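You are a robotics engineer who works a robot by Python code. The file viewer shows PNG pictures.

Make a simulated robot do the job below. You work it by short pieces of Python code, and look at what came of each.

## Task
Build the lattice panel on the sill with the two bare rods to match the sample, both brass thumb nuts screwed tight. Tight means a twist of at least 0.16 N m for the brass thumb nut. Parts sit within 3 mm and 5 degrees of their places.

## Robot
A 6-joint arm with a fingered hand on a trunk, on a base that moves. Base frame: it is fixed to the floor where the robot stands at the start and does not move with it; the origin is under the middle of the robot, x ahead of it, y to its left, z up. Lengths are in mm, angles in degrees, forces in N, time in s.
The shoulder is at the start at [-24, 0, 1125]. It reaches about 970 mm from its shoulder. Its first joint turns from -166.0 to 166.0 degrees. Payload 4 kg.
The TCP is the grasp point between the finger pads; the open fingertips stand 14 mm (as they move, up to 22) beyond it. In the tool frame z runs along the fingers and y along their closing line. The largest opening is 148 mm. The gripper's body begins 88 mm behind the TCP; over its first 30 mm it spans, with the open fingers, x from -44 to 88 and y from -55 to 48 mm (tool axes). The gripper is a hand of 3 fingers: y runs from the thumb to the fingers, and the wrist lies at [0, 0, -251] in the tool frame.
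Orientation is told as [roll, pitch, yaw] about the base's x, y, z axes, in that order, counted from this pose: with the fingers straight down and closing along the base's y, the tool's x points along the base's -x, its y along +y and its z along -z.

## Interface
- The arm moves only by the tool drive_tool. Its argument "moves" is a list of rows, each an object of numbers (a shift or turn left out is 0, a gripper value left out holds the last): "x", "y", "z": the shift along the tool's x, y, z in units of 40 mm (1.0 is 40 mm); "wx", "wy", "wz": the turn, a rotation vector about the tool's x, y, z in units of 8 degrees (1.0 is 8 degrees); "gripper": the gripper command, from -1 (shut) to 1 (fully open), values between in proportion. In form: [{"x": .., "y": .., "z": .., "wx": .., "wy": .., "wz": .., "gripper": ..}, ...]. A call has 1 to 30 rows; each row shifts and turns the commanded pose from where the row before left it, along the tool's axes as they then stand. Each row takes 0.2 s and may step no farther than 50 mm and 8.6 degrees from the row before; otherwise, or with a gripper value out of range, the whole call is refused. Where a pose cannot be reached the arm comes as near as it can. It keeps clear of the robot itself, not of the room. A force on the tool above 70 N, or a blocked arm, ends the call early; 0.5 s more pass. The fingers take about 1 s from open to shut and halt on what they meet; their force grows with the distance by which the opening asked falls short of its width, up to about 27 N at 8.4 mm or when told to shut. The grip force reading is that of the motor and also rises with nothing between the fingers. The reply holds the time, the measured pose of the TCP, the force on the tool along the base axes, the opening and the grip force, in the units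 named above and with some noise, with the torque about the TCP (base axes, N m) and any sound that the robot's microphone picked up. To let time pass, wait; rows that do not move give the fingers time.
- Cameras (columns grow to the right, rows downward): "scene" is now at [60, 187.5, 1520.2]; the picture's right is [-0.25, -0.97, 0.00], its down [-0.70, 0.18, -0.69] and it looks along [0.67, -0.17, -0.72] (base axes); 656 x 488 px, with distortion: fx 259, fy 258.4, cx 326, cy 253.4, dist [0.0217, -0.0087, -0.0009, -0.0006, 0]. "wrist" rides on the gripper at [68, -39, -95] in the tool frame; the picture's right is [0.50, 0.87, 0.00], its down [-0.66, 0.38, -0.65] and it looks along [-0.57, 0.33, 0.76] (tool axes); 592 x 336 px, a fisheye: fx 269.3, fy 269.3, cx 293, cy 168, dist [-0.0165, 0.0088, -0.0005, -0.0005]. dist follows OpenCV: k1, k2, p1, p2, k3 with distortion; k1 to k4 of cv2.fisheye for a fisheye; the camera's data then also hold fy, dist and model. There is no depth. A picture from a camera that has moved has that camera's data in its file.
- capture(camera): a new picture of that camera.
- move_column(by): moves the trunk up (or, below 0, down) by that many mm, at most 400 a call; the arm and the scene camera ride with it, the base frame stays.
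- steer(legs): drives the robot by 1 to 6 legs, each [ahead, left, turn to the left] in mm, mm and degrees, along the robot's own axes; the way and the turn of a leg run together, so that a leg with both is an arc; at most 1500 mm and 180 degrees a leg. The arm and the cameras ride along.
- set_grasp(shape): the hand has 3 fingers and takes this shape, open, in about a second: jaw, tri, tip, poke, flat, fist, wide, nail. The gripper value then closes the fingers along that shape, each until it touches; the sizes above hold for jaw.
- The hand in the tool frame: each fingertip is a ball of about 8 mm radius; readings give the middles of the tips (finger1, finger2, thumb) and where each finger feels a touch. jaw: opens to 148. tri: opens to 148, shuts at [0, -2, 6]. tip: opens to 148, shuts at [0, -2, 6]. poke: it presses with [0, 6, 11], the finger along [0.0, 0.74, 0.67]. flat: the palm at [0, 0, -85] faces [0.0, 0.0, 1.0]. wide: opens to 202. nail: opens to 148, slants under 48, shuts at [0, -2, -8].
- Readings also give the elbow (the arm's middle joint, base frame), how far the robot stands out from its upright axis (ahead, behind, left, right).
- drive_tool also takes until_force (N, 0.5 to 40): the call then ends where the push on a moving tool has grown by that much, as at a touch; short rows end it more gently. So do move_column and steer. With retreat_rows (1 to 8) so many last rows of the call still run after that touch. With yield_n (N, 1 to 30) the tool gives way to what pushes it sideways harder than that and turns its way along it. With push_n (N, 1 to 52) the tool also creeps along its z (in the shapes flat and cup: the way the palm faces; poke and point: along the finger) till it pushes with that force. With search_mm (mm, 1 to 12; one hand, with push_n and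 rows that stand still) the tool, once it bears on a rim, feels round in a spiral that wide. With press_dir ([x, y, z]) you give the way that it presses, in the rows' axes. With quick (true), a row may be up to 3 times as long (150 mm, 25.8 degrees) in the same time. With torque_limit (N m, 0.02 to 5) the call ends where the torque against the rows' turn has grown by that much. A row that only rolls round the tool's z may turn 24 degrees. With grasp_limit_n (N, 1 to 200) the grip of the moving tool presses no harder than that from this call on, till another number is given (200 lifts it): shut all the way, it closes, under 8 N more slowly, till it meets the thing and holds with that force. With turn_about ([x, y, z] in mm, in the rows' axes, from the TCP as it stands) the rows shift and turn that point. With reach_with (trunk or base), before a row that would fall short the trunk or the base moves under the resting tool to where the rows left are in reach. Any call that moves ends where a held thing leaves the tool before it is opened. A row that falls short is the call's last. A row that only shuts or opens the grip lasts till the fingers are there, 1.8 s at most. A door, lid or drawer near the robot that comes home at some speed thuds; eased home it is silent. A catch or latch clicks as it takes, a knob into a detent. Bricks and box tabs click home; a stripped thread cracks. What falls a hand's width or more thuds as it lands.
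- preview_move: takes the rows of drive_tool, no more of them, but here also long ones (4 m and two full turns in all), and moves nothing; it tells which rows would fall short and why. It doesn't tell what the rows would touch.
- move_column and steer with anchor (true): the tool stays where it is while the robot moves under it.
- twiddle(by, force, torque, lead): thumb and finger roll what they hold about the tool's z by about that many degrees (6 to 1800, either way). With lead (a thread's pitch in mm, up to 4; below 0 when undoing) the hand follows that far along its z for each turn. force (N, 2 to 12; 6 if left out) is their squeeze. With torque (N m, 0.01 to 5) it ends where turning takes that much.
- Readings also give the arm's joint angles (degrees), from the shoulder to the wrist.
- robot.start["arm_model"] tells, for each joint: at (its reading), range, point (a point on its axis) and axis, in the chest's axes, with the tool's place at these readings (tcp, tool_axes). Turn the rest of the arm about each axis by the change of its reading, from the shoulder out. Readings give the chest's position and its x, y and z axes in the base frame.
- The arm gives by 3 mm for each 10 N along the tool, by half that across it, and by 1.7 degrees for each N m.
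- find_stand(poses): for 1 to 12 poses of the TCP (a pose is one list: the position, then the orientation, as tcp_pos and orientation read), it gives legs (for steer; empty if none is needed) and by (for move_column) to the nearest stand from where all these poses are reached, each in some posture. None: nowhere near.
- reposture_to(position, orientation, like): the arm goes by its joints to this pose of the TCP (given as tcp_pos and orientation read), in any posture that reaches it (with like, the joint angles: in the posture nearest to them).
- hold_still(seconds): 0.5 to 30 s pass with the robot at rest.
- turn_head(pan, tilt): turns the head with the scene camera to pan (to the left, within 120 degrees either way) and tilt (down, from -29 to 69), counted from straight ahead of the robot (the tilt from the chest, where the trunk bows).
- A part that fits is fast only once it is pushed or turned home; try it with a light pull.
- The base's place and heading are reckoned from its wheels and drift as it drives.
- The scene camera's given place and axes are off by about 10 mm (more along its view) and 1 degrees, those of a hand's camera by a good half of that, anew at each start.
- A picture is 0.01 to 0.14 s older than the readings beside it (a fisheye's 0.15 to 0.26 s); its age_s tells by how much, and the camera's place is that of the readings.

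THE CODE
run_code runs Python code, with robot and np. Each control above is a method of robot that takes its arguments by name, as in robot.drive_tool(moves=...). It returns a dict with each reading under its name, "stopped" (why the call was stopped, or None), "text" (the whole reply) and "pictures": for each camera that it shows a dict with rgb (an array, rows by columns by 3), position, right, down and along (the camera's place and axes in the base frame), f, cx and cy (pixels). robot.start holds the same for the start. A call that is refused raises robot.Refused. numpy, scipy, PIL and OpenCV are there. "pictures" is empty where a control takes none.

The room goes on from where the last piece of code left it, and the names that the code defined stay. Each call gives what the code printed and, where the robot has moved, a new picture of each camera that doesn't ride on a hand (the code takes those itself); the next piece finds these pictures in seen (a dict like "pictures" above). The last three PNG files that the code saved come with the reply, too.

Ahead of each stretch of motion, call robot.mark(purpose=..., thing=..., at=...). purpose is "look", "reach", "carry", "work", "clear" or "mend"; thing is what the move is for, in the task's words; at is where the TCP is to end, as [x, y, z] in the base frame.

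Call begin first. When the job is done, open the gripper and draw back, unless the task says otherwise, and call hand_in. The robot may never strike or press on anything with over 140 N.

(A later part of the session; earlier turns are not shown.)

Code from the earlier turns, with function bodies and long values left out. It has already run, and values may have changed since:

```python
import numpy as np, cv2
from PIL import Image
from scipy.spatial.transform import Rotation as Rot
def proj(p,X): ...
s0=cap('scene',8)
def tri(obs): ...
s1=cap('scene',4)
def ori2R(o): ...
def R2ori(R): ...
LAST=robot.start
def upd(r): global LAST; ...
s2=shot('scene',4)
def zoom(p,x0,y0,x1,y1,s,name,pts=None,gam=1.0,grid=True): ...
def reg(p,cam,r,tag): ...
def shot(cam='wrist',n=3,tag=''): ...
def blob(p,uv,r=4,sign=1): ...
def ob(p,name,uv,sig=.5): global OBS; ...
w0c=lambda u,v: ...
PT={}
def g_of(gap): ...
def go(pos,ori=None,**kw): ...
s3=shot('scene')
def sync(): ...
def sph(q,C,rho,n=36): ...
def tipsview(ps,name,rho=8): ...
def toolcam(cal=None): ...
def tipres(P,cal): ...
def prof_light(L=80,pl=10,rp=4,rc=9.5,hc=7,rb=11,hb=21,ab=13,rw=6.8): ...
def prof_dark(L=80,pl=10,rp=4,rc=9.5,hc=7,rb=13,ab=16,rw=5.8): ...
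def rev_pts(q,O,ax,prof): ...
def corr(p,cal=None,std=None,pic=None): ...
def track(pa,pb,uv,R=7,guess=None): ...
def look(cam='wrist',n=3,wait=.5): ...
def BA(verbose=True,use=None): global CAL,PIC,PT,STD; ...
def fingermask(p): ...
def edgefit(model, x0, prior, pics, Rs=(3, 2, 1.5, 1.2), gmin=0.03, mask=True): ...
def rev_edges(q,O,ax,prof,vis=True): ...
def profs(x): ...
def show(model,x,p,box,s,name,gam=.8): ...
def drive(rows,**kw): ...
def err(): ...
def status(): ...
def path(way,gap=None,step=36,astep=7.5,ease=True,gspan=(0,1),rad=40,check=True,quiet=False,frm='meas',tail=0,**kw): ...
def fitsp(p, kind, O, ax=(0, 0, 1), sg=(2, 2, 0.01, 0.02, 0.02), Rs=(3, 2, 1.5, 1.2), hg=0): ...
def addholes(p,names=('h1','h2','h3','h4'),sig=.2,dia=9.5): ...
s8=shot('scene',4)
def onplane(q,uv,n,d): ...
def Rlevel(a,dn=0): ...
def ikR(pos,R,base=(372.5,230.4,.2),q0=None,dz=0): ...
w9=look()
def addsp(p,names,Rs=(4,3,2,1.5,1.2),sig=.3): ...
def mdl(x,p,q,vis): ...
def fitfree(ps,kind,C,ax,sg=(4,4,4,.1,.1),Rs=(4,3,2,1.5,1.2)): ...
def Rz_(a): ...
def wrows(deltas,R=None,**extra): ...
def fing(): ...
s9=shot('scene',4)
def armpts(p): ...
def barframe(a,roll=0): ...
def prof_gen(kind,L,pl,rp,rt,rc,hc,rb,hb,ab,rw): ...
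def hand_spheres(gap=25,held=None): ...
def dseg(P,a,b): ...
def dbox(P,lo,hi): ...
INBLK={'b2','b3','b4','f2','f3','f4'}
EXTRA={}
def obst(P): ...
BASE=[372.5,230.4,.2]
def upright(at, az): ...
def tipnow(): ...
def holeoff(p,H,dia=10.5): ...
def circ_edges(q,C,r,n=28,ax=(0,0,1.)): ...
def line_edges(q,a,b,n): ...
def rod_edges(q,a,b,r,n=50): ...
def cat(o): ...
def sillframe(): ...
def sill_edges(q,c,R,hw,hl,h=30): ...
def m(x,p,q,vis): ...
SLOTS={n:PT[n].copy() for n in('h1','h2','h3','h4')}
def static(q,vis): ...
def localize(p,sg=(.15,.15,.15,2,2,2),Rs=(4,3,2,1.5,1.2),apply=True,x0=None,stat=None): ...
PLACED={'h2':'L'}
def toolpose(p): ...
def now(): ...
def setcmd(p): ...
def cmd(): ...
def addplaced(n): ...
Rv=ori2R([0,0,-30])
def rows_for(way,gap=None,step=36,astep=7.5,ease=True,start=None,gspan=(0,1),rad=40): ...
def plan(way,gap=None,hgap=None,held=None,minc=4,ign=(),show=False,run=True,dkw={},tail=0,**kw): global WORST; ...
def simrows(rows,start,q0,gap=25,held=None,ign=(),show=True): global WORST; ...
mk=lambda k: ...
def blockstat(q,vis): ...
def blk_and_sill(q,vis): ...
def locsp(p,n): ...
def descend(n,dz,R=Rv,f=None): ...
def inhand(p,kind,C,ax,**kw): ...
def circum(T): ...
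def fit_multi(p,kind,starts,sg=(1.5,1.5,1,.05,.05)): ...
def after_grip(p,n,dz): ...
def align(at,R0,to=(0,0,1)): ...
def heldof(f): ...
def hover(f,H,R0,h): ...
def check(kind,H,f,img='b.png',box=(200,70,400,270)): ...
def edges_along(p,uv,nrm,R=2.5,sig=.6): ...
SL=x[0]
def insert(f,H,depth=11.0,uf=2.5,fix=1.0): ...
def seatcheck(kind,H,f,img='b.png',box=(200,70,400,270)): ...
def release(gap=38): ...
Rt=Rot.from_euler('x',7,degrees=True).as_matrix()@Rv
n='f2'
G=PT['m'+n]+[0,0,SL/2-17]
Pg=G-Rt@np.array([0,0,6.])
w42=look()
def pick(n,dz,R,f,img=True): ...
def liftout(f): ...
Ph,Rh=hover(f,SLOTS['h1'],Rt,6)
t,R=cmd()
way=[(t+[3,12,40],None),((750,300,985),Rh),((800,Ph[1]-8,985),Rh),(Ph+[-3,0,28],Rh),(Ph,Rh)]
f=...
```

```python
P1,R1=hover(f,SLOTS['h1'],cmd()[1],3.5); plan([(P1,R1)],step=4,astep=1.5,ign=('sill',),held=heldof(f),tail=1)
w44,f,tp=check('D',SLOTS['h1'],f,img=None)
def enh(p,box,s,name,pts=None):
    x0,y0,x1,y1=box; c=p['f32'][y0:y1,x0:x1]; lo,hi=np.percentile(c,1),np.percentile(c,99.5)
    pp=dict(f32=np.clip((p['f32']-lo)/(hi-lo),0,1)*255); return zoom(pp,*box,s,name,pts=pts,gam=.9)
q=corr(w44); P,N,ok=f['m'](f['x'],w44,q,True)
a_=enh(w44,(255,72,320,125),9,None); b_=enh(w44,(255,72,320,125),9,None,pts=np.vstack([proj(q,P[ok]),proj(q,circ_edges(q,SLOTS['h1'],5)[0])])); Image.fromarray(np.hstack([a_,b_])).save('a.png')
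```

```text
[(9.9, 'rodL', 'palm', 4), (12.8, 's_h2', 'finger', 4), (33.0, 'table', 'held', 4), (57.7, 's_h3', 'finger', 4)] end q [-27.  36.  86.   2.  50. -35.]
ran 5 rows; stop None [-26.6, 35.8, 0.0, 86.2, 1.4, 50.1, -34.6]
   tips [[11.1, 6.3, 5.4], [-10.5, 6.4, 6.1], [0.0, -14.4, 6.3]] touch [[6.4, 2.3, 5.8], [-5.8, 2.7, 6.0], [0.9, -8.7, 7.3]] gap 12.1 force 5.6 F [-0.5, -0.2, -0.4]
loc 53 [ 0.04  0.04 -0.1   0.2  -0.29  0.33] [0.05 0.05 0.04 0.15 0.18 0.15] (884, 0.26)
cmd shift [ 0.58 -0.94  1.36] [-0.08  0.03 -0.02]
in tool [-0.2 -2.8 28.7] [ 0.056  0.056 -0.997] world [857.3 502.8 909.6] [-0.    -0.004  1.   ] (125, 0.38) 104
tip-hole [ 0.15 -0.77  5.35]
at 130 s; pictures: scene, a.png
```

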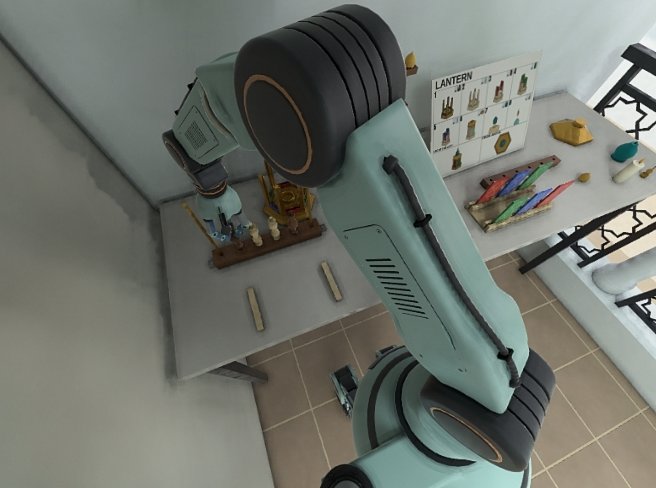

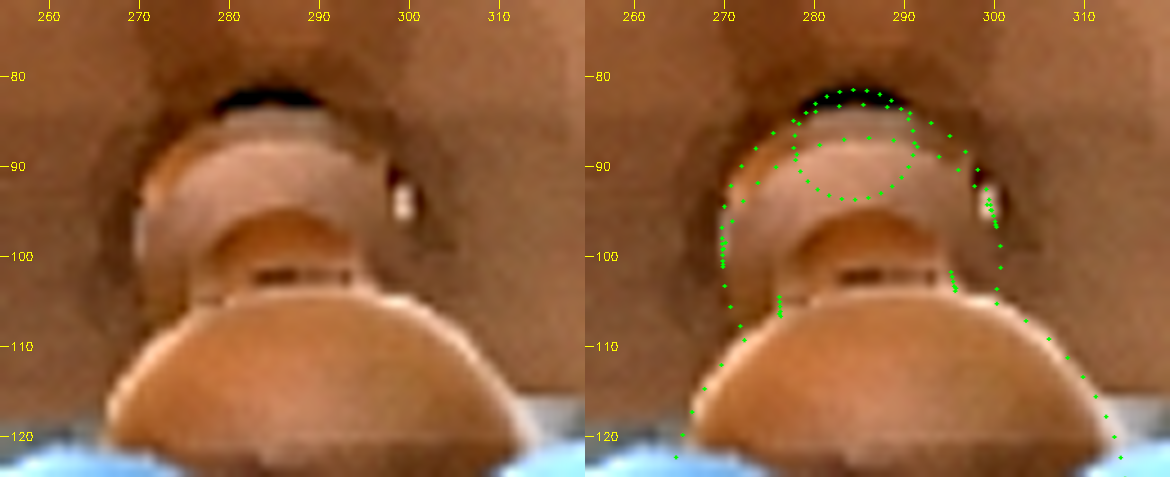

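```python
def slide(f,z):
    c=toolcam()['position']; k=(z-c[2])/(f['Ct'][2]-c[2]); f['Ct']=c+(f['Ct']-c)*k; return f
f=slide(f,29.8); OPENH=[]; insert(f,SLOTS['h1'],depth=11.3)
w45,f=seatcheck('D',SLOTS['h1'],f,box=(200,60,400,260))
```

```text
stop stopped in row 11: the force on the tool changed by as much as was asked; the commanded pose now lies on the row's line, as far along as the tool got
   tips [[11.1, 6.3, 5.4], [-10.5, 6.4, 6.1], [-0.3, -13.4, 4.7]] touch [[7.1, 2.2, 6.1], [-5.4, 2.6, 5.8], [0.5, -7.6, 6.9]] gap 12.1 force 6.1 F [-0.7, 0.2, 1.1]
[-0.22, -0.17, 0.72]
loc 54 [ 0.11 -0.04 -0.11  0.38  0.03  0.48] [0.06 0.05 0.04 0.14 0.19 0.17] (812, 0.24)
cmd shift [0.56 0.06 0.55] [ 0.11 -0.04 -0.11]
in tool [-0.4 -2.5 29.4] [ 0.04   0.068 -0.997] world [858.  504.1 894.3] [ 0.019 -0.001  1.   ] (128, 0.28) 112
shoulder-hole [0.03 0.36 1.3 ]
at 134 s; pictures: scene, b.png
```

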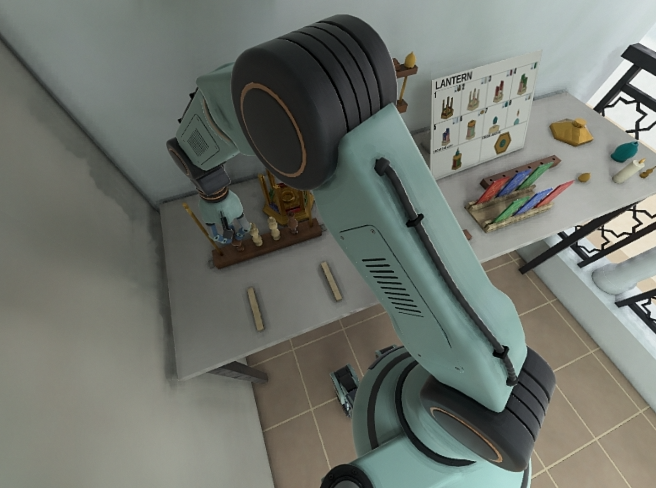

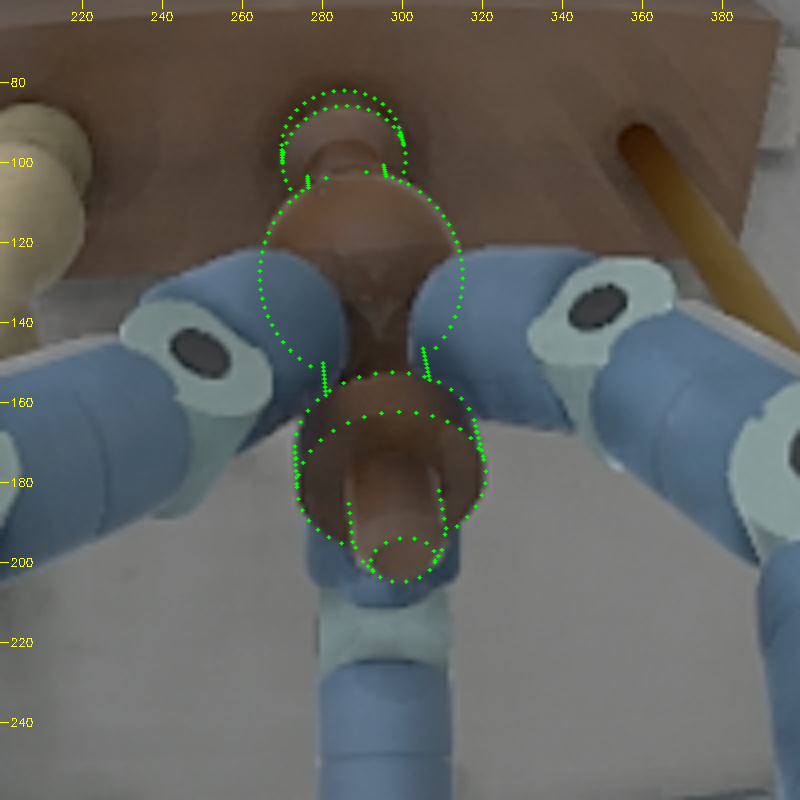

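```python
robot.mark(purpose='clear',thing='dark spindle in the first hole',at=[800,490,1000])
release(37); PLACED['h1']='D'
r=drive(wrows([[0,-.3,4],[0,-.7,9],[0,-1.2,15],[-3,-1,16]])); addplaced('h1')
plan([((800,485,1000),Rv)],step=24,minc=2)
w46=look(); localize(w46); setcmd(w46)
for n in('h1','h2','h3','h4'):
    g=fitfree([w46],PLACED[n],SLOTS[n]+[0,0,SL/2],(0,0,1),sg=(2,2,2,.05,.05)); print(n,(g['C']-g['ax']*SL/2-SLOTS[n]).round(1),g['ax'].round(3),g['inf'])
zoom(w46,0,0,592,336,2,'a.png',gam=.75)
s10=look('scene',4,wait=0); zoom(s10,450,130,610,245,8,'b.png',gam=.8);
```

```text
tips [[22.9, 12.8, 5.5], [-22.6, 14.1, 6.5], [-0.5, -26.6, 6.5]] touch None gap 38.1 force 0.1 F [0.3, -0.3, 1.5]
[(13.4, 'rodL', 'palm', 1), (17.0, 's_h1', 'finger', 1), (24.0, 's_h2', 'finger', 1), (64.1, 's_h3', 'finger', 1)] end q [-30.  23.  97.  -5.  53. -27.]
ran 5 rows; stop None [-30.6, 23.3, 0.0, 97.6, -5.5, 52.5, -25.9]
loc 55 [-0.05  0.07  0.04 -0.27 -0.4  -0.04] [0.07 0.07 0.06 0.25 0.34 0.32] (757, 0.21)
cmd shift [-0.96  0.03 -0.12] [-0.36 -0.31 -0.13]
h1 [ 0.3  0.  -1. ] [0.009 0.002 1.   ] (204, 0.24)
h2 [-0.6 -0.1  1. ] [-0.006  0.004  1.   ] (123, 0.14)
h3 [ 0.4 -0.3 -0.6] [-0.008  0.001  1.   ] (62, 0.09)
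h4 [ 2.4 -1.8 -3.5] [-0.031  0.014  0.999] (126, 0.19)
at 138 s; pictures: scene, a.png, b.png
```

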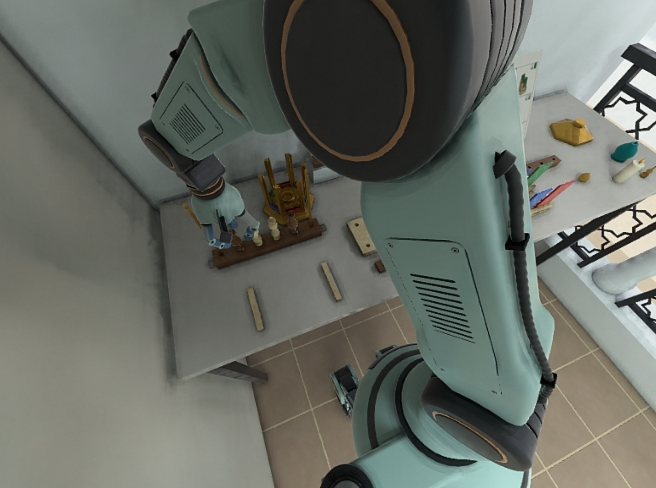

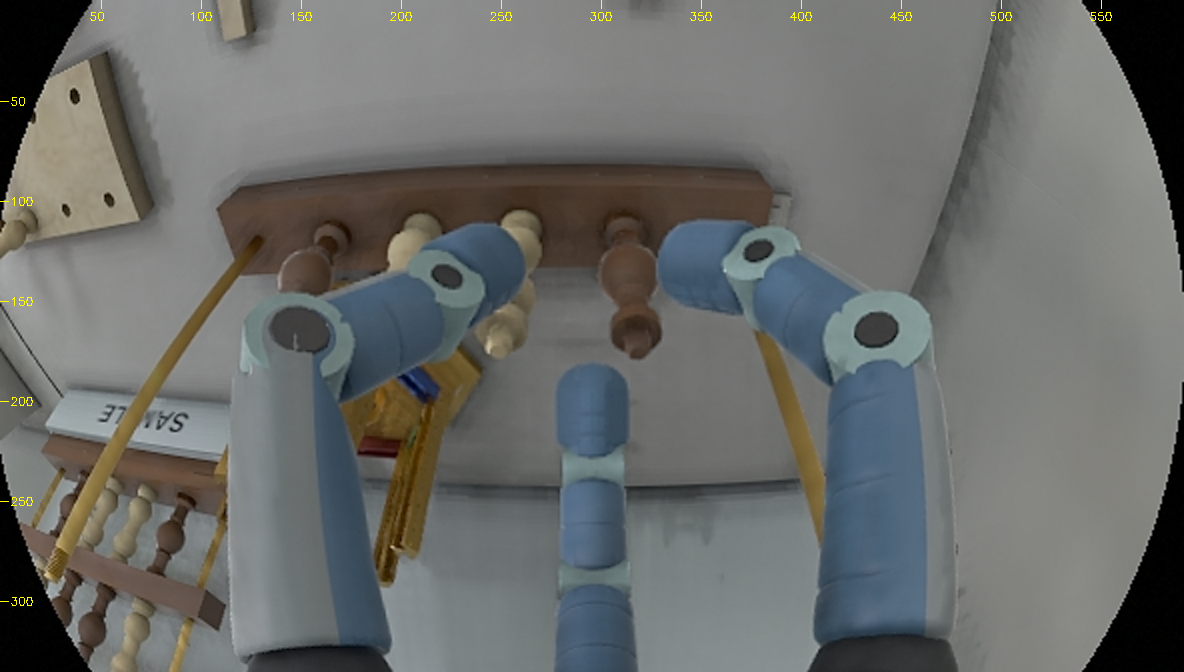

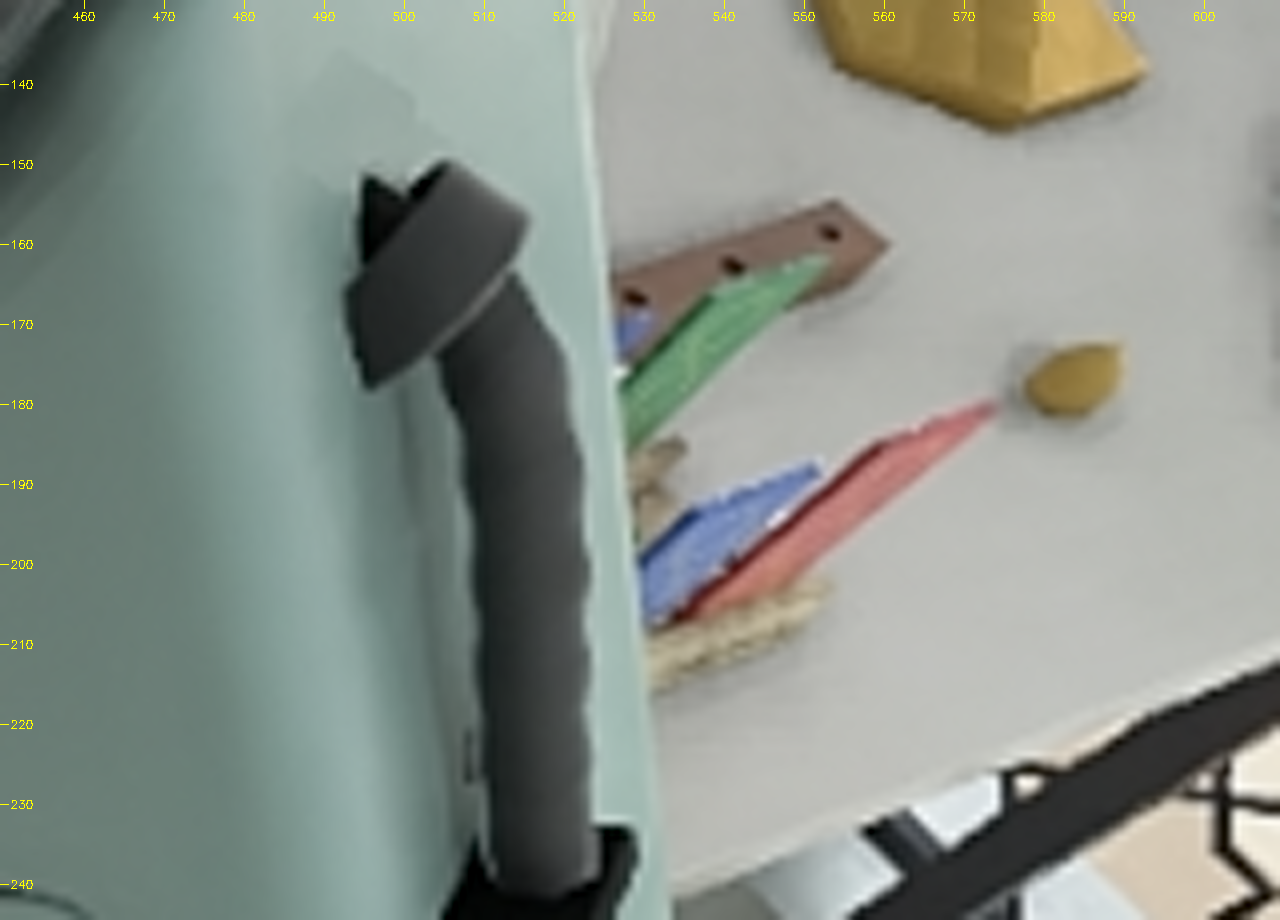

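```python
import inspect
s11=look('scene',n=4,wait=0)
print(corr(s11)['position'])
zoom(s11,0,0,656,488,2,'a.png',gam=.9)
zoom(w9,0,0,592,336,2,'b.png',gam=.8)
zoom(s0,0,0,656,488,2,'c.png',gam=.9)
print(corr(w9)['position'],corr(s0)['position'],corr(s2)['position'],corr(s10)['position'])
```

```text
[ 410.87180159  414.27043823 1498.36539908]
[ 854.49278116  204.54083573 1083.59170873] [  60.01598513  190.59305854 1517.61886995] [ 409.06843088  413.18216301 1498.59844797] [ 410.87180159  414.27043823 1498.36539908]
at 138 s; pictures: a.png, b.png, c.png
```

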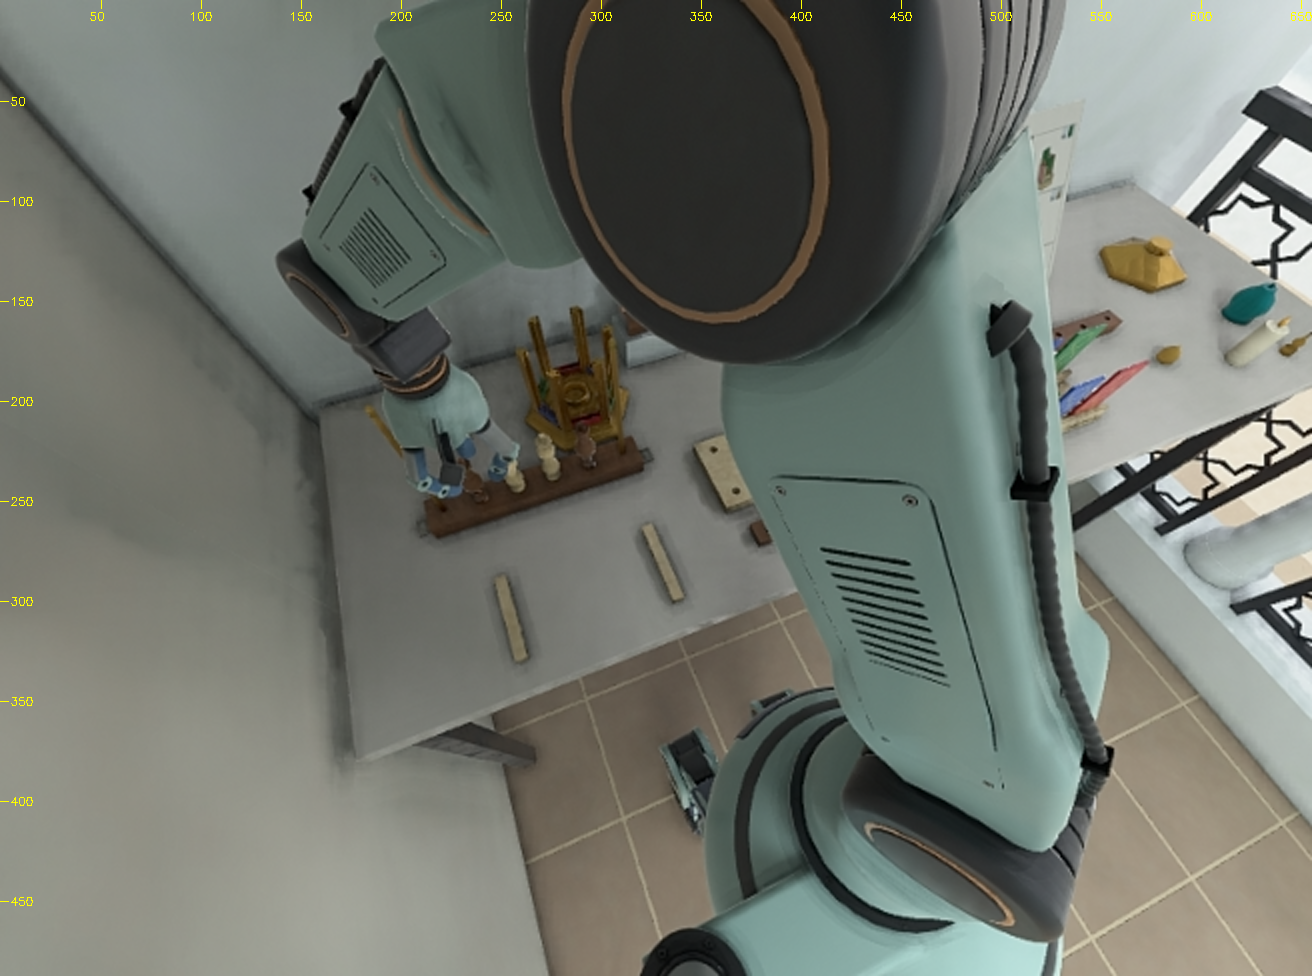

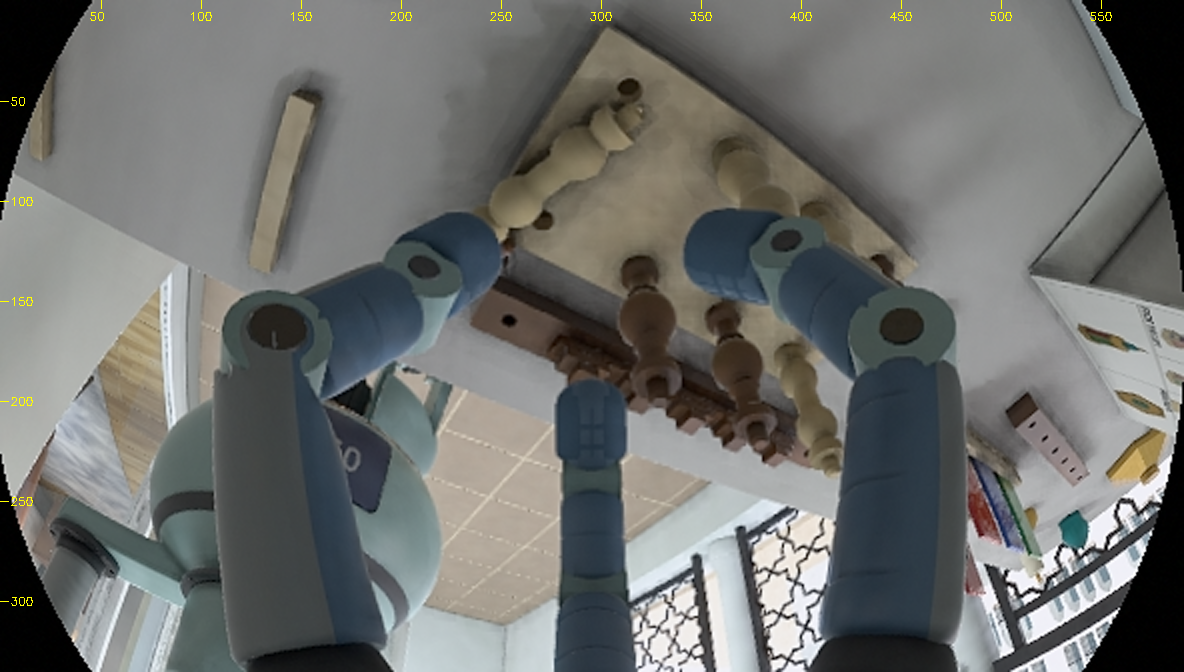

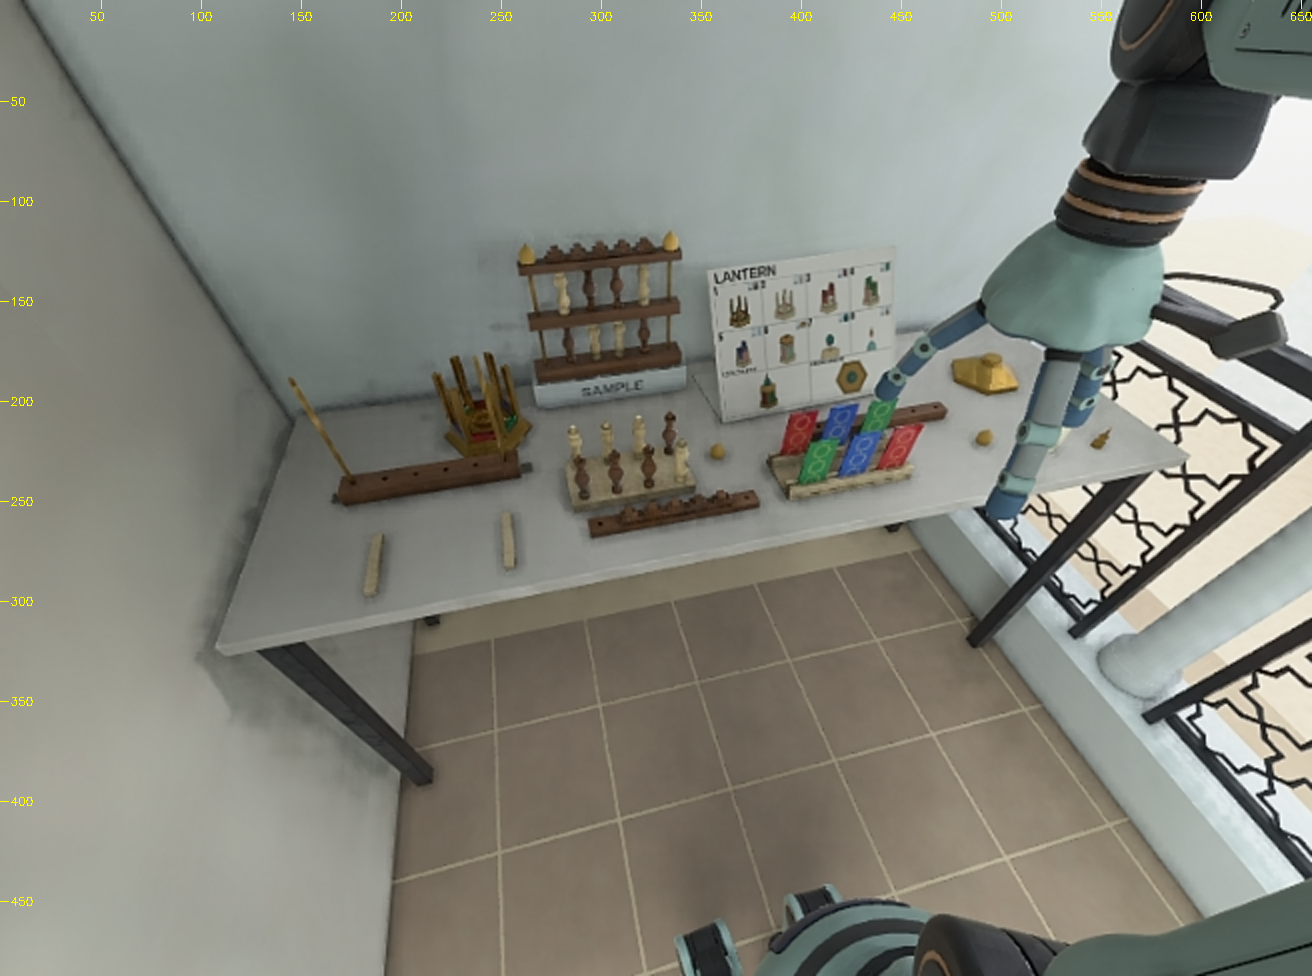

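```python
zoom(s0,370,180,510,260,9,'a.png',gam=.85)
ims=[]
for s in (s1,s2,s3,s9,s10,s8):
    q=corr(s); uv=proj(q,[[780,-450,870]])[0]; print(q['position'].round(0),q['along'].round(2),uv)
    c=zoom(s,uv[0]-70,uv[1]-60,uv[0]+70,uv[1]+50,3,None,gam=.85); c2=np.zeros((330,423,3),np.uint8); c2[:c.shape[0],:c.shape[1]]=c[:330,:423]; ims.append(c2)
Image.fromarray(np.vstack([np.hstack(ims[:3]),np.hstack(ims[3:])])).save('b.png')
```

```text
[  41.  186. 1498.] [ 0.45 -0.18 -0.87] [408.08212833 122.59132322]
[ 409.  413. 1499.] [ 0.45 -0.18 -0.87] [524.84772311 169.34202155]
[ 411.  414. 1498.] [ 0.45 -0.18 -0.87] [525.46129079 169.68906928]
[ 411.  414. 1498.] [ 0.45 -0.18 -0.87] [525.55305627 169.70853342]
[ 411.  414. 1498.] [ 0.45 -0.18 -0.87] [525.51204343 169.69185388]
[ 411.  414. 1498.] [ 0.45 -0.18 -0.87] [525.51204343 169.69185388]
at 138 s; pictures: a.png, b.png
```

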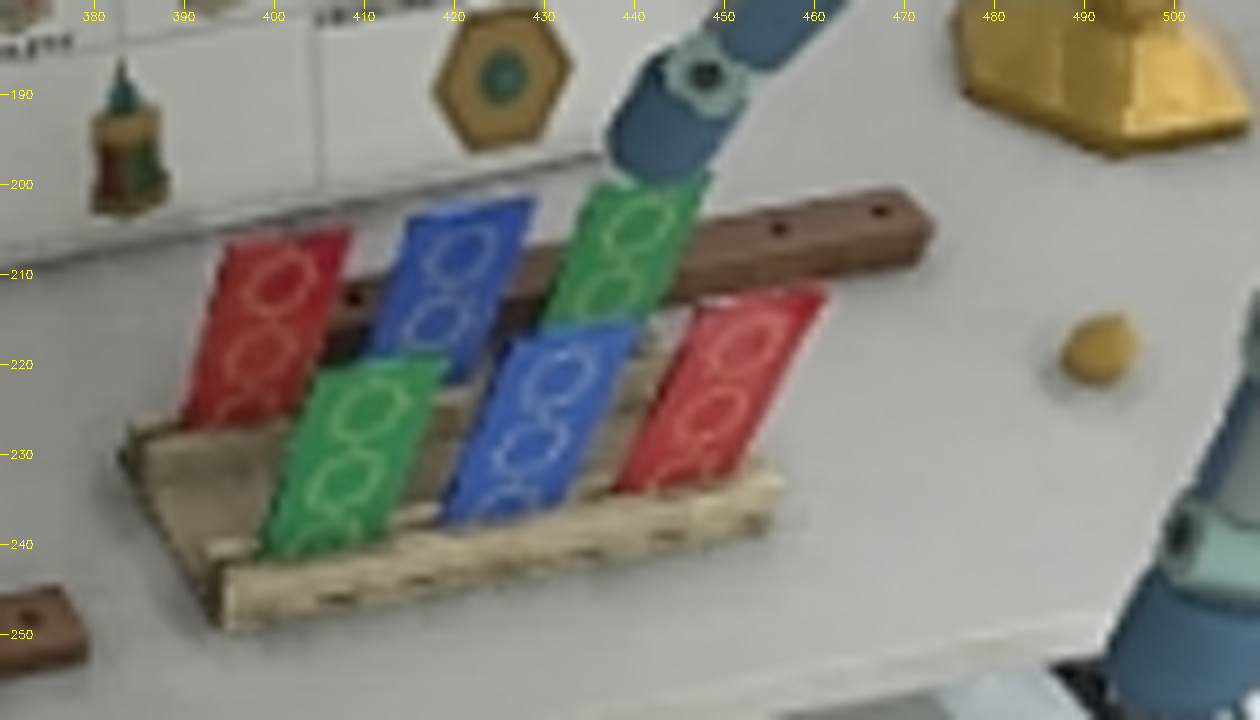

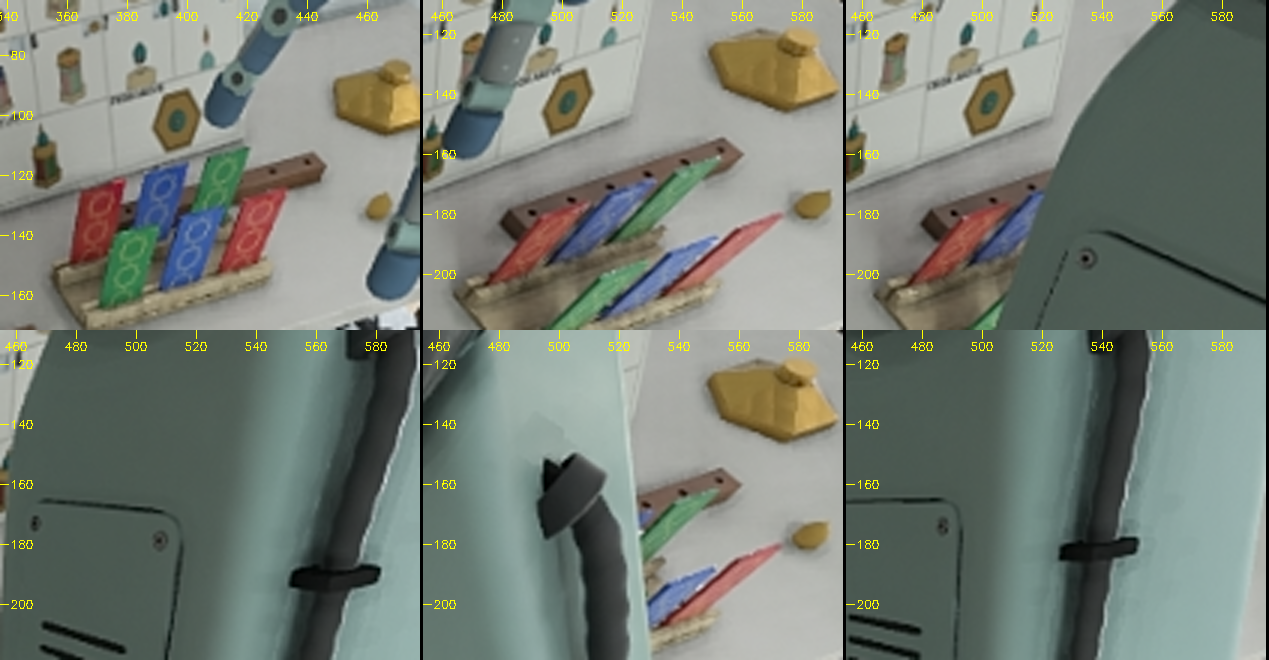

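```python
zoom(s1,345,100,475,175,10,'a.png',gam=.85)
zoom(s2,460,140,595,225,10,'b.png',gam=.85)
zoom(w9,470,180,592,300,8,'c.png',gam=.8)
```

```text
at 138 s; pictures: a.png, b.png, c.png
```

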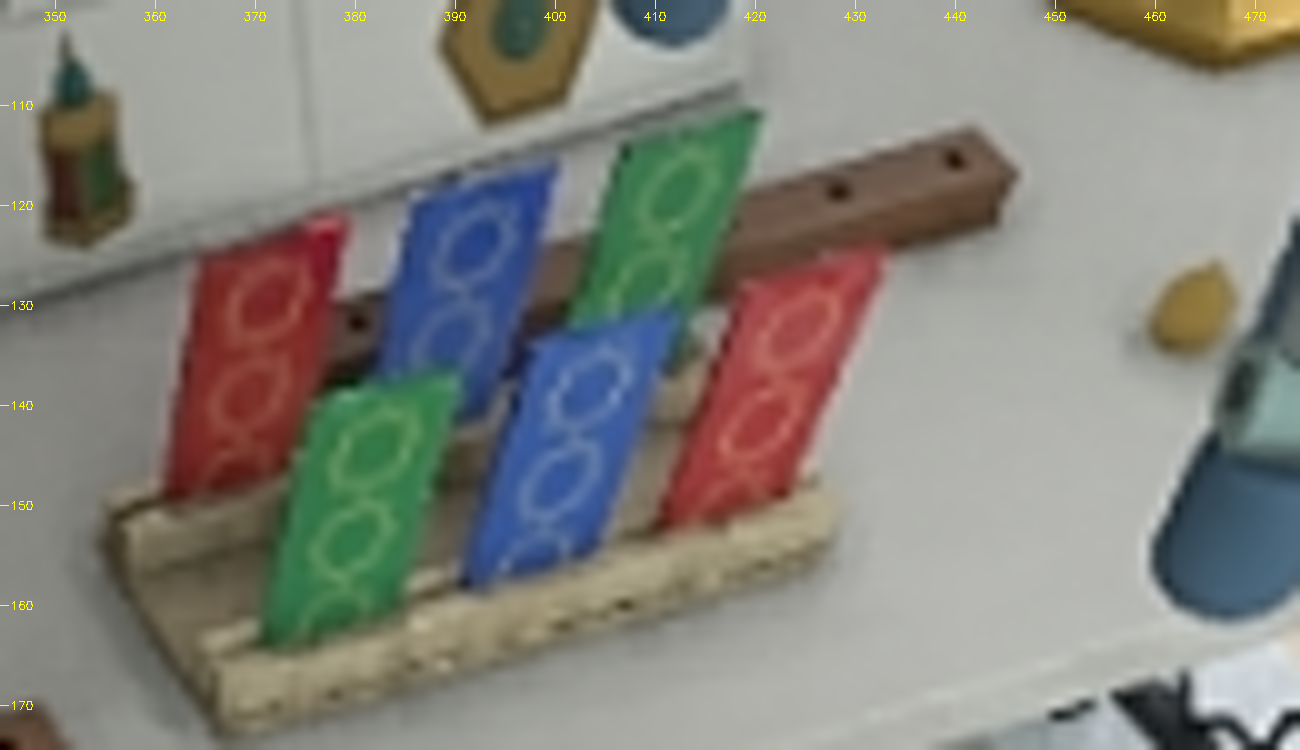

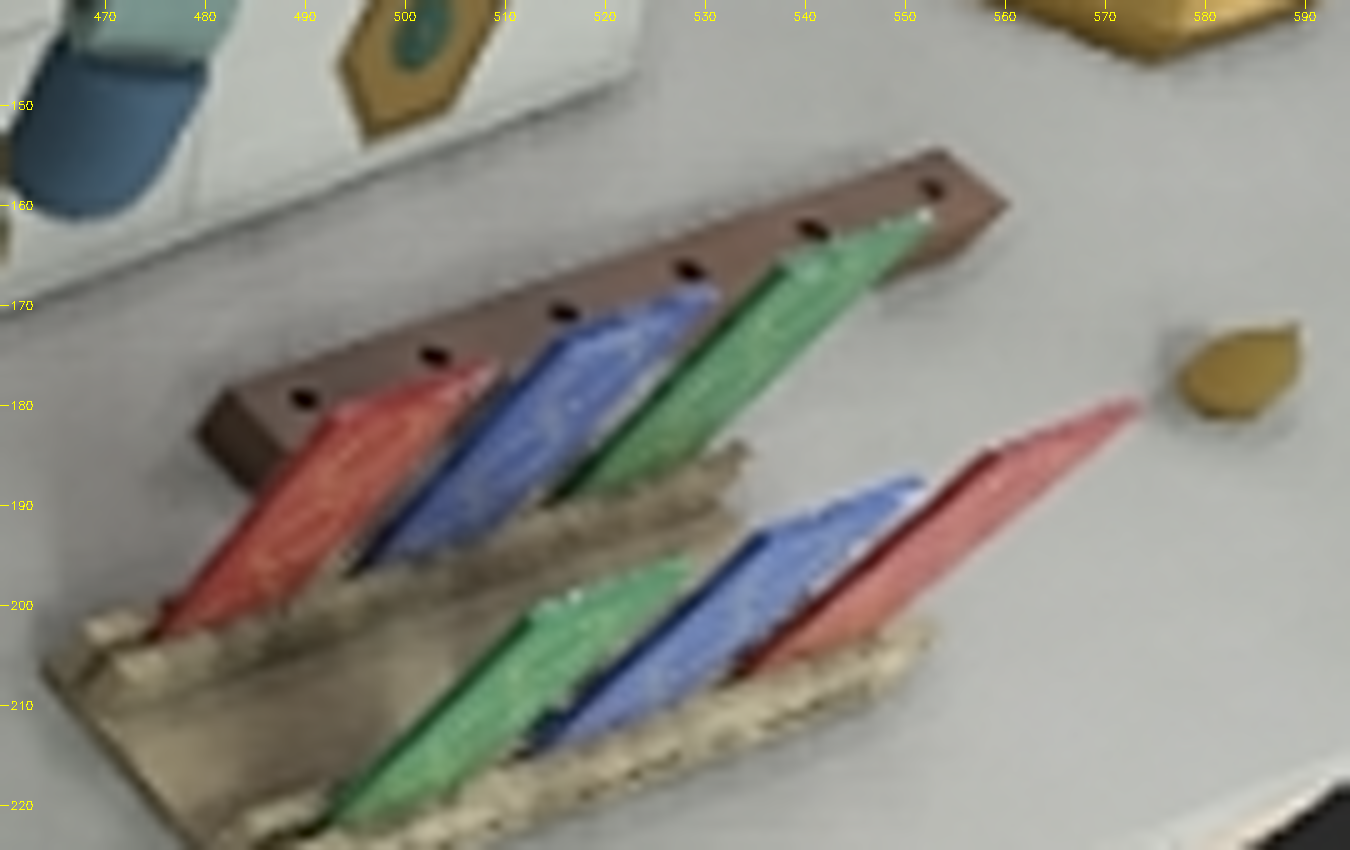

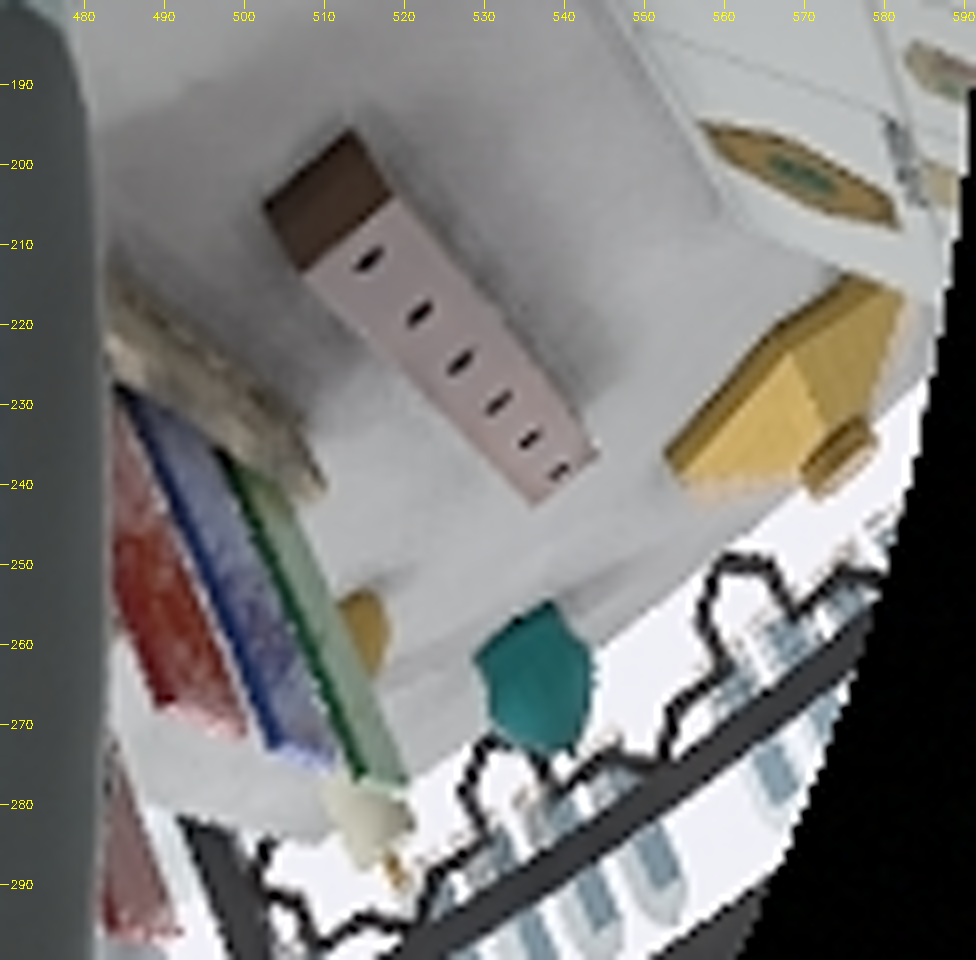

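```python
Z=lambda X,Y,x0,y0,s:(x0+(X+.5)/s-.5,y0+(Y+.5)/s-.5)
A1=lambda X,Y:(corr(s1),Z(X,Y,345,100,10)); A2=lambda X,Y:(corr(s2),Z(X,Y,460,140,10)); A3=lambda X,Y:(corr(w9),Z(X,Y,470,180,8))
pts={'greenR':[A1(762,110),A2(936,212),A3(408,784)],'greenL':[A1(621,145),A2(783,262),A3(360,778)],'blueR':[A1(560,160),A2(720,290),A3(335,768)],'blueL':[A1(414,192),A2(565,335),A3(270,748)],
'redR':[A1(349,213),A2(500,362),A3(248,738)],'redL':[A1(199,250),A2(338,405),A3(158,705)],
'm6':[A1(954,160),A2(932,188),A3(561,471)],'m5':[A1(837,191),A2(812,229),A3(530,441)],'m4':[A2(688,270),A3(498,405)],'m3':[A2(563,313),A3(460,363)],'m2':[A2(433,356),A3(419,314)],'m1':[A1(357,324),A2(304,399),A3(369,261)],
'cFR':[A1(1018,174),A2(1008,203),A3(538,506)],'cBR':[A1(975,128),A2(940,148),A3(598,455)],'cBL':[A2(228,390),A3(395,197)],'cBLb':[A2(194,433),A3(351,129)],
'fredR':[A1(887,248),A2(1143,400)],'card':[A1(740,85),A2(635,75),A3(722,220)],'nut2top':[A1(1216,262),A2(1297,326)]}
for n,o in pts.items():
    X,e=tri(o); print(n,X.round(1),e); PT['t_'+n]=X
```

```text
greenR [ 731.9 -448.9  945.1] [[0.1, 0.0], [-0.2, -0.1], [-0.1, 0.1]]
greenL [ 731.5 -390.7  947.4] [[-0.2, -0.0], [0.4, -0.3], [-0.3, -0.3]]
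blueR [ 731.2 -366.9  947. ] [[-0.1, 0.3], [0.3, -0.6], [-0.3, -0.1]]
blueL [ 732.1 -310.1  948.6] [[-0.3, 0.6], [0.4, -0.3], [0.4, 0.2]]
redR [ 732.4 -286.6  948.2] [[-0.0, 0.2], [0.1, -0.6], [-0.5, -0.1]]
redL [ 733.5 -230.3  948.7] [[-0.2, 0.3], [0.1, 0.3], [0.9, 0.4]]
m6 [ 801.3 -618.4  843.8] [[-0.1, -0.2], [0.5, -0.5], [-0.6, -0.5]]
m5 [ 800.8 -562.5  844.7] [[-0.1, -0.1], [0.5, -0.4], [-0.5, -0.4]]
m4 [ 801.3 -505.   846.3] [[0.1, -0.4], [-0.4, -0.2]]
m3 [ 801.7 -451.6  845.7] [[0.1, -0.3], [-0.4, -0.1]]
m2 [ 802.9 -397.7  845.4] [[0.1, -0.4], [-0.5, -0.2]]
m1 [ 803.5 -347.2  843.9] [[-0.2, -0.1], [0.5, -0.2], [-0.4, -0.5]]
cFR [ 785.7 -639.   842.5] [[-0.1, -0.4], [0.5, -0.5], [-0.8, -0.5]]
cBR [ 815.8 -637.9  843.2] [[-0.2, -0.1], [0.7, -0.4], [-0.4, -0.4]]
cBL [ 818.8 -326.9  843.5] [[0.2, -0.6], [-0.8, -0.3]]
cBLb [ 819.4 -326.6  821.4] [[0.1, -0.2], [-0.3, -0.1]]
fredR [ 650.8 -446.1  944.5] [[-0.1, 0.2], [0.2, -0.2]]
card [ 900.6 -587.4  824.8] [[0.1, 0.1], [-0.3, 0.4], [0.4, 0.3]]
nut2top [ 696.8 -664.3  851.4] [[-0.0, 0.1], [0.1, -0.1]]
at 138 s; pictures: none, as the robot has not moved
```

```python
EXTRA['panes']=lambda P:np.minimum.reduce([dbox(P,(728,-451,820),(736,-228,949)),dbox(P,(647,-449,820),(655,-226,947)),dbox(P,(638,-465,820),(745,-212,845))])
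EXTRA['card']=lambda P:np.maximum((900+(P[:,2]-821)*0.15-P[:,0]),np.maximum(P[:,1]+175,-600-P[:,1]))
EXTRA['midrail']=lambda P:dbox(P,(786,-640,820),(819,-326,844))
R90=ori2R([0,0,-90])
print(R90.round(2))
for pos in [(812,-483,840),(812,-483,1020)]:
    print(ikR(np.array(pos,float),R90,base=(372.5,-40,.2),q0=[40,40,70,0,60,-40]))
    S_=hand_spheres(62); P_=np.array(pos)+S_[:,:3]@R90.T; D_=obst(P_); print({k:round(float((v-S_[:,3]).min()),1) for k,v in D_.items() if (v-S_[:,3]).min()<80})
plan([((765,440,1025),None),((745,240,1040),None),((812,-213,1015),R90)],gap=62,step=45,run=False,show=True)
print(LAST['text'])
```

```text
[[-0.  1.  0.]
 [ 1.  0.  0.]
 [ 0.  0. -1.]]
(array([ 44.,  55.,  67.,   7.,  52., -48.]), np.float64(0.0), array([ 609., -268., 1273.]), array([ 812., -483., 1091.]))
{'table': 4.5, 'panes': 13.0, 'card': 55.3, 'midrail': 4.0}
(array([ 45.,  42.,  62.,   6.,  71., -47.]), np.float64(0.0), array([ 577., -238., 1348.]), array([ 812., -483., 1271.]))
{'panes': 72.9}
1 [ 789.  472. 1007.] [-30.  21. 100.  -5.  52. -27.] 0.0 (55.4, 's_h2', 'finger')
2 [ 769.  437. 1022.] [-28.  15. 107.  -5.  51. -29.] 0.0 (76.2, 's_h2', 'finger')
3 [ 760.  395. 1028.] [-23.  11. 111.  -4.  51. -34.] 0.0 (84.4, 's_h3', 'finger')
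4 [ 756.  351. 1032.] [-18.   8. 115.  -4.  50. -40.] 0.0 (59.1, 'rodR', 'finger')
5 [ 752.  308. 1035.] [-12.   6. 117.  -3.  49. -47.] 0.0 (32.7, 'rodR', 'finger')
6 [ 748.  264. 1038.] [ -5.   4. 119.  -1.  49. -53.] 0.0 (38.4, 'rodR', 'finger')
7 [ 749.  220. 1039.] [  2.   4. 119.  -0.  49. -58.] 0.0 (69.6, 'rodR', 'finger')
8 [ 754.  177. 1037.] [  8.   5. 118.   1.  49. -60.] 0.0 (111.0, 'rodR', 'finger')
9 [ 761.  134. 1034.] [ 14.   7. 115.   2.  50. -61.] 0.0 (105.3, 'f3', 'finger')
10 [ 767.   90. 1032.] [ 20.  10. 112.   3.  51. -61.] 0.0 (84.2, 'f3', 'finger')
11 [ 774.   47. 1029.] [ 25.  13. 108.   4.  52. -61.] 0.0 (76.9, 'b3', 'finger')
12 [ 780.    4. 1027.] [ 29.  17. 103.   4.  54. -60.] 0.0 (75.1, 'b4', 'finger')
13 [ 786.  -40. 1025.] [ 33.  21.  97.   5.  56. -59.] 0.0 (77.5, 'b4', 'finger')
14 [ 793.  -83. 1022.] [ 37.  26.  90.   5.  58. -56.] 0.0 (71.8, 'b4', 'finger')
15 [ 799. -126. 1020.] [ 40.  31.  82.   5.  61. -54.] 0.0 (85.6, 'card', 'finger')
16 [ 806. -170. 1017.] [ 43.  36.  73.   6.  65. -51.] 0.0 (79.8, 'panes', 'finger')
17 [ 810. -202. 1016.] [ 45.  41.  65.   6.  69. -48.] 0.0 (66.0, 'panes', 'finger')
18 [ 812. -213. 1015.] [ 45.  43.  62.   6.  70. -47.] 0.0 (63.6, 'panes', 'finger')
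[(30.7, 'rodR', 'finger', 6), (51.8, 's_h1', 'finger', 1), (53.0, 's_h2', 'finger', 1), (56.5, 'rodL', 'palm', 1)] end q [ 45.  43.  62.   6.  70. -47.]
NOT RUN 18 30.7 every row is in reach
fingertips at the last pose, as now bent (base frame): [[826.0, -189.0, 1008.0], [827.0, -235.0, 1008.0], [786.0, -212.0, 1008.0]]
t: 138.1
tcp_pos: [799.4, 485.5, 1000.2]
orientation: [-0.1, -0.5, -30.3]
wrist_force: [0.8, 0.5, 0.4]
mean force: [0.0, -0.09, 0.03]
torque: [0.0, 0.0, -0.02]
finger_gap: 38.7
finger_force: 0.1
shape: jaw
fingertips: [[22.9, 12.8, 5.5], [-22.6, 14.1, 6.5], [-0.5, -26.6, 6.5]]
joint angles: [-30.7, 23.4, 0.0, 97.5, -5.5, 52.6, -25.9]
elbow: [546.2, 327.5, 1431.1]
trunk travel left (down, up): [-275.0, 42.0]
robot x, y, heading: [378.1, 227.8, 0.1]
stands out: [494.0, 278.0, 351.0, 260.0]
chest position: [317.9, 229.9, 1129.5]
chest axes: [[0.9912, 0.0034, -0.1322], [-0.0034, 1.0, 0.0], [0.1322, 0.0004, 0.9912]]
head pan, tilt: [-22.1, 60.1]
at 138 s; pictures: scene
```

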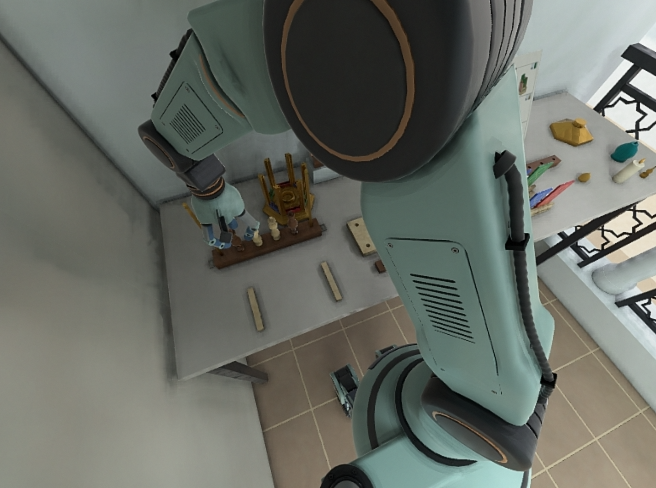

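```python
robot.mark(purpose='reach',thing='middle rail',at=[812,-483,840])
r=plan([((765,440,1025),None),((740,240,1040),None),((812,-213,1015),R90)],gap=62,step=45)
if r and not r['stopped']:
    s12=look('scene',n=4,wait=0)
    w47=shot('wrist',1)
    b0=np.array(LAST['robot x, y, heading']); r=upd(robot.steer(legs=[[0,-270,0]])); print(r['text'])
    b1=np.array(LAST['robot x, y, heading']); BASE1=BASE; BASE=tuple(np.array(BASE)+b1-b0); STAND=2
    w48=look(); setcmd(w48); s13=look('scene',n=4,wait=0)
    zoom(w48,0,0,592,336,2,'a.png',gam=.8)
```

```text
[(34.4, 'rodR', 'finger', 6), (51.9, 's_h1', 'finger', 1), (53.0, 's_h2', 'finger', 1), (56.6, 'rodL', 'palm', 1)] end q [ 45.  43.  62.   6.  70. -47.]
ran 18 rows; stop None [45.3, 42.7, 0.0, 61.9, 5.8, 70.2, -46.9]
t: 145.0
tcp_pos: [819.3, -480.2, 1012.7]
orientation: [0.0, 0.1, -89.4]
wrist_force: [-0.1, -0.3, 0.1]
torque: [0.02, -0.01, -0.01]
finger_gap: 61.1
finger_force: 0.1
shape: jaw
fingertips: [[33.0, 19.2, 6.0], [-33.3, 19.0, 6.4], [0.3, -38.5, 6.4]]
joint angles: [45.3, 42.7, 0.0, 62.0, 5.8, 70.2, -46.9]
elbow: [583.0, -240.0, 1347.1]
trunk travel left (down, up): [-275.0, 42.0]
robot x, y, heading: [374.2, -41.2, 0.6]
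stands out: [493.0, 278.0, 349.0, 513.0]
chest position: [321.3, -43.2, 1130.7]
chest axes: [[0.9912, 0.0114, -0.1322], [-0.0114, 0.9999, 0.0007], [0.1322, 0.0008, 0.9912]]
head pan, tilt: [-22.1, 60.1]
cmd shift [   6.31 -265.41   -0.58] [0.15 0.15 0.55]
at 146 s; pictures: scene, a.png
```

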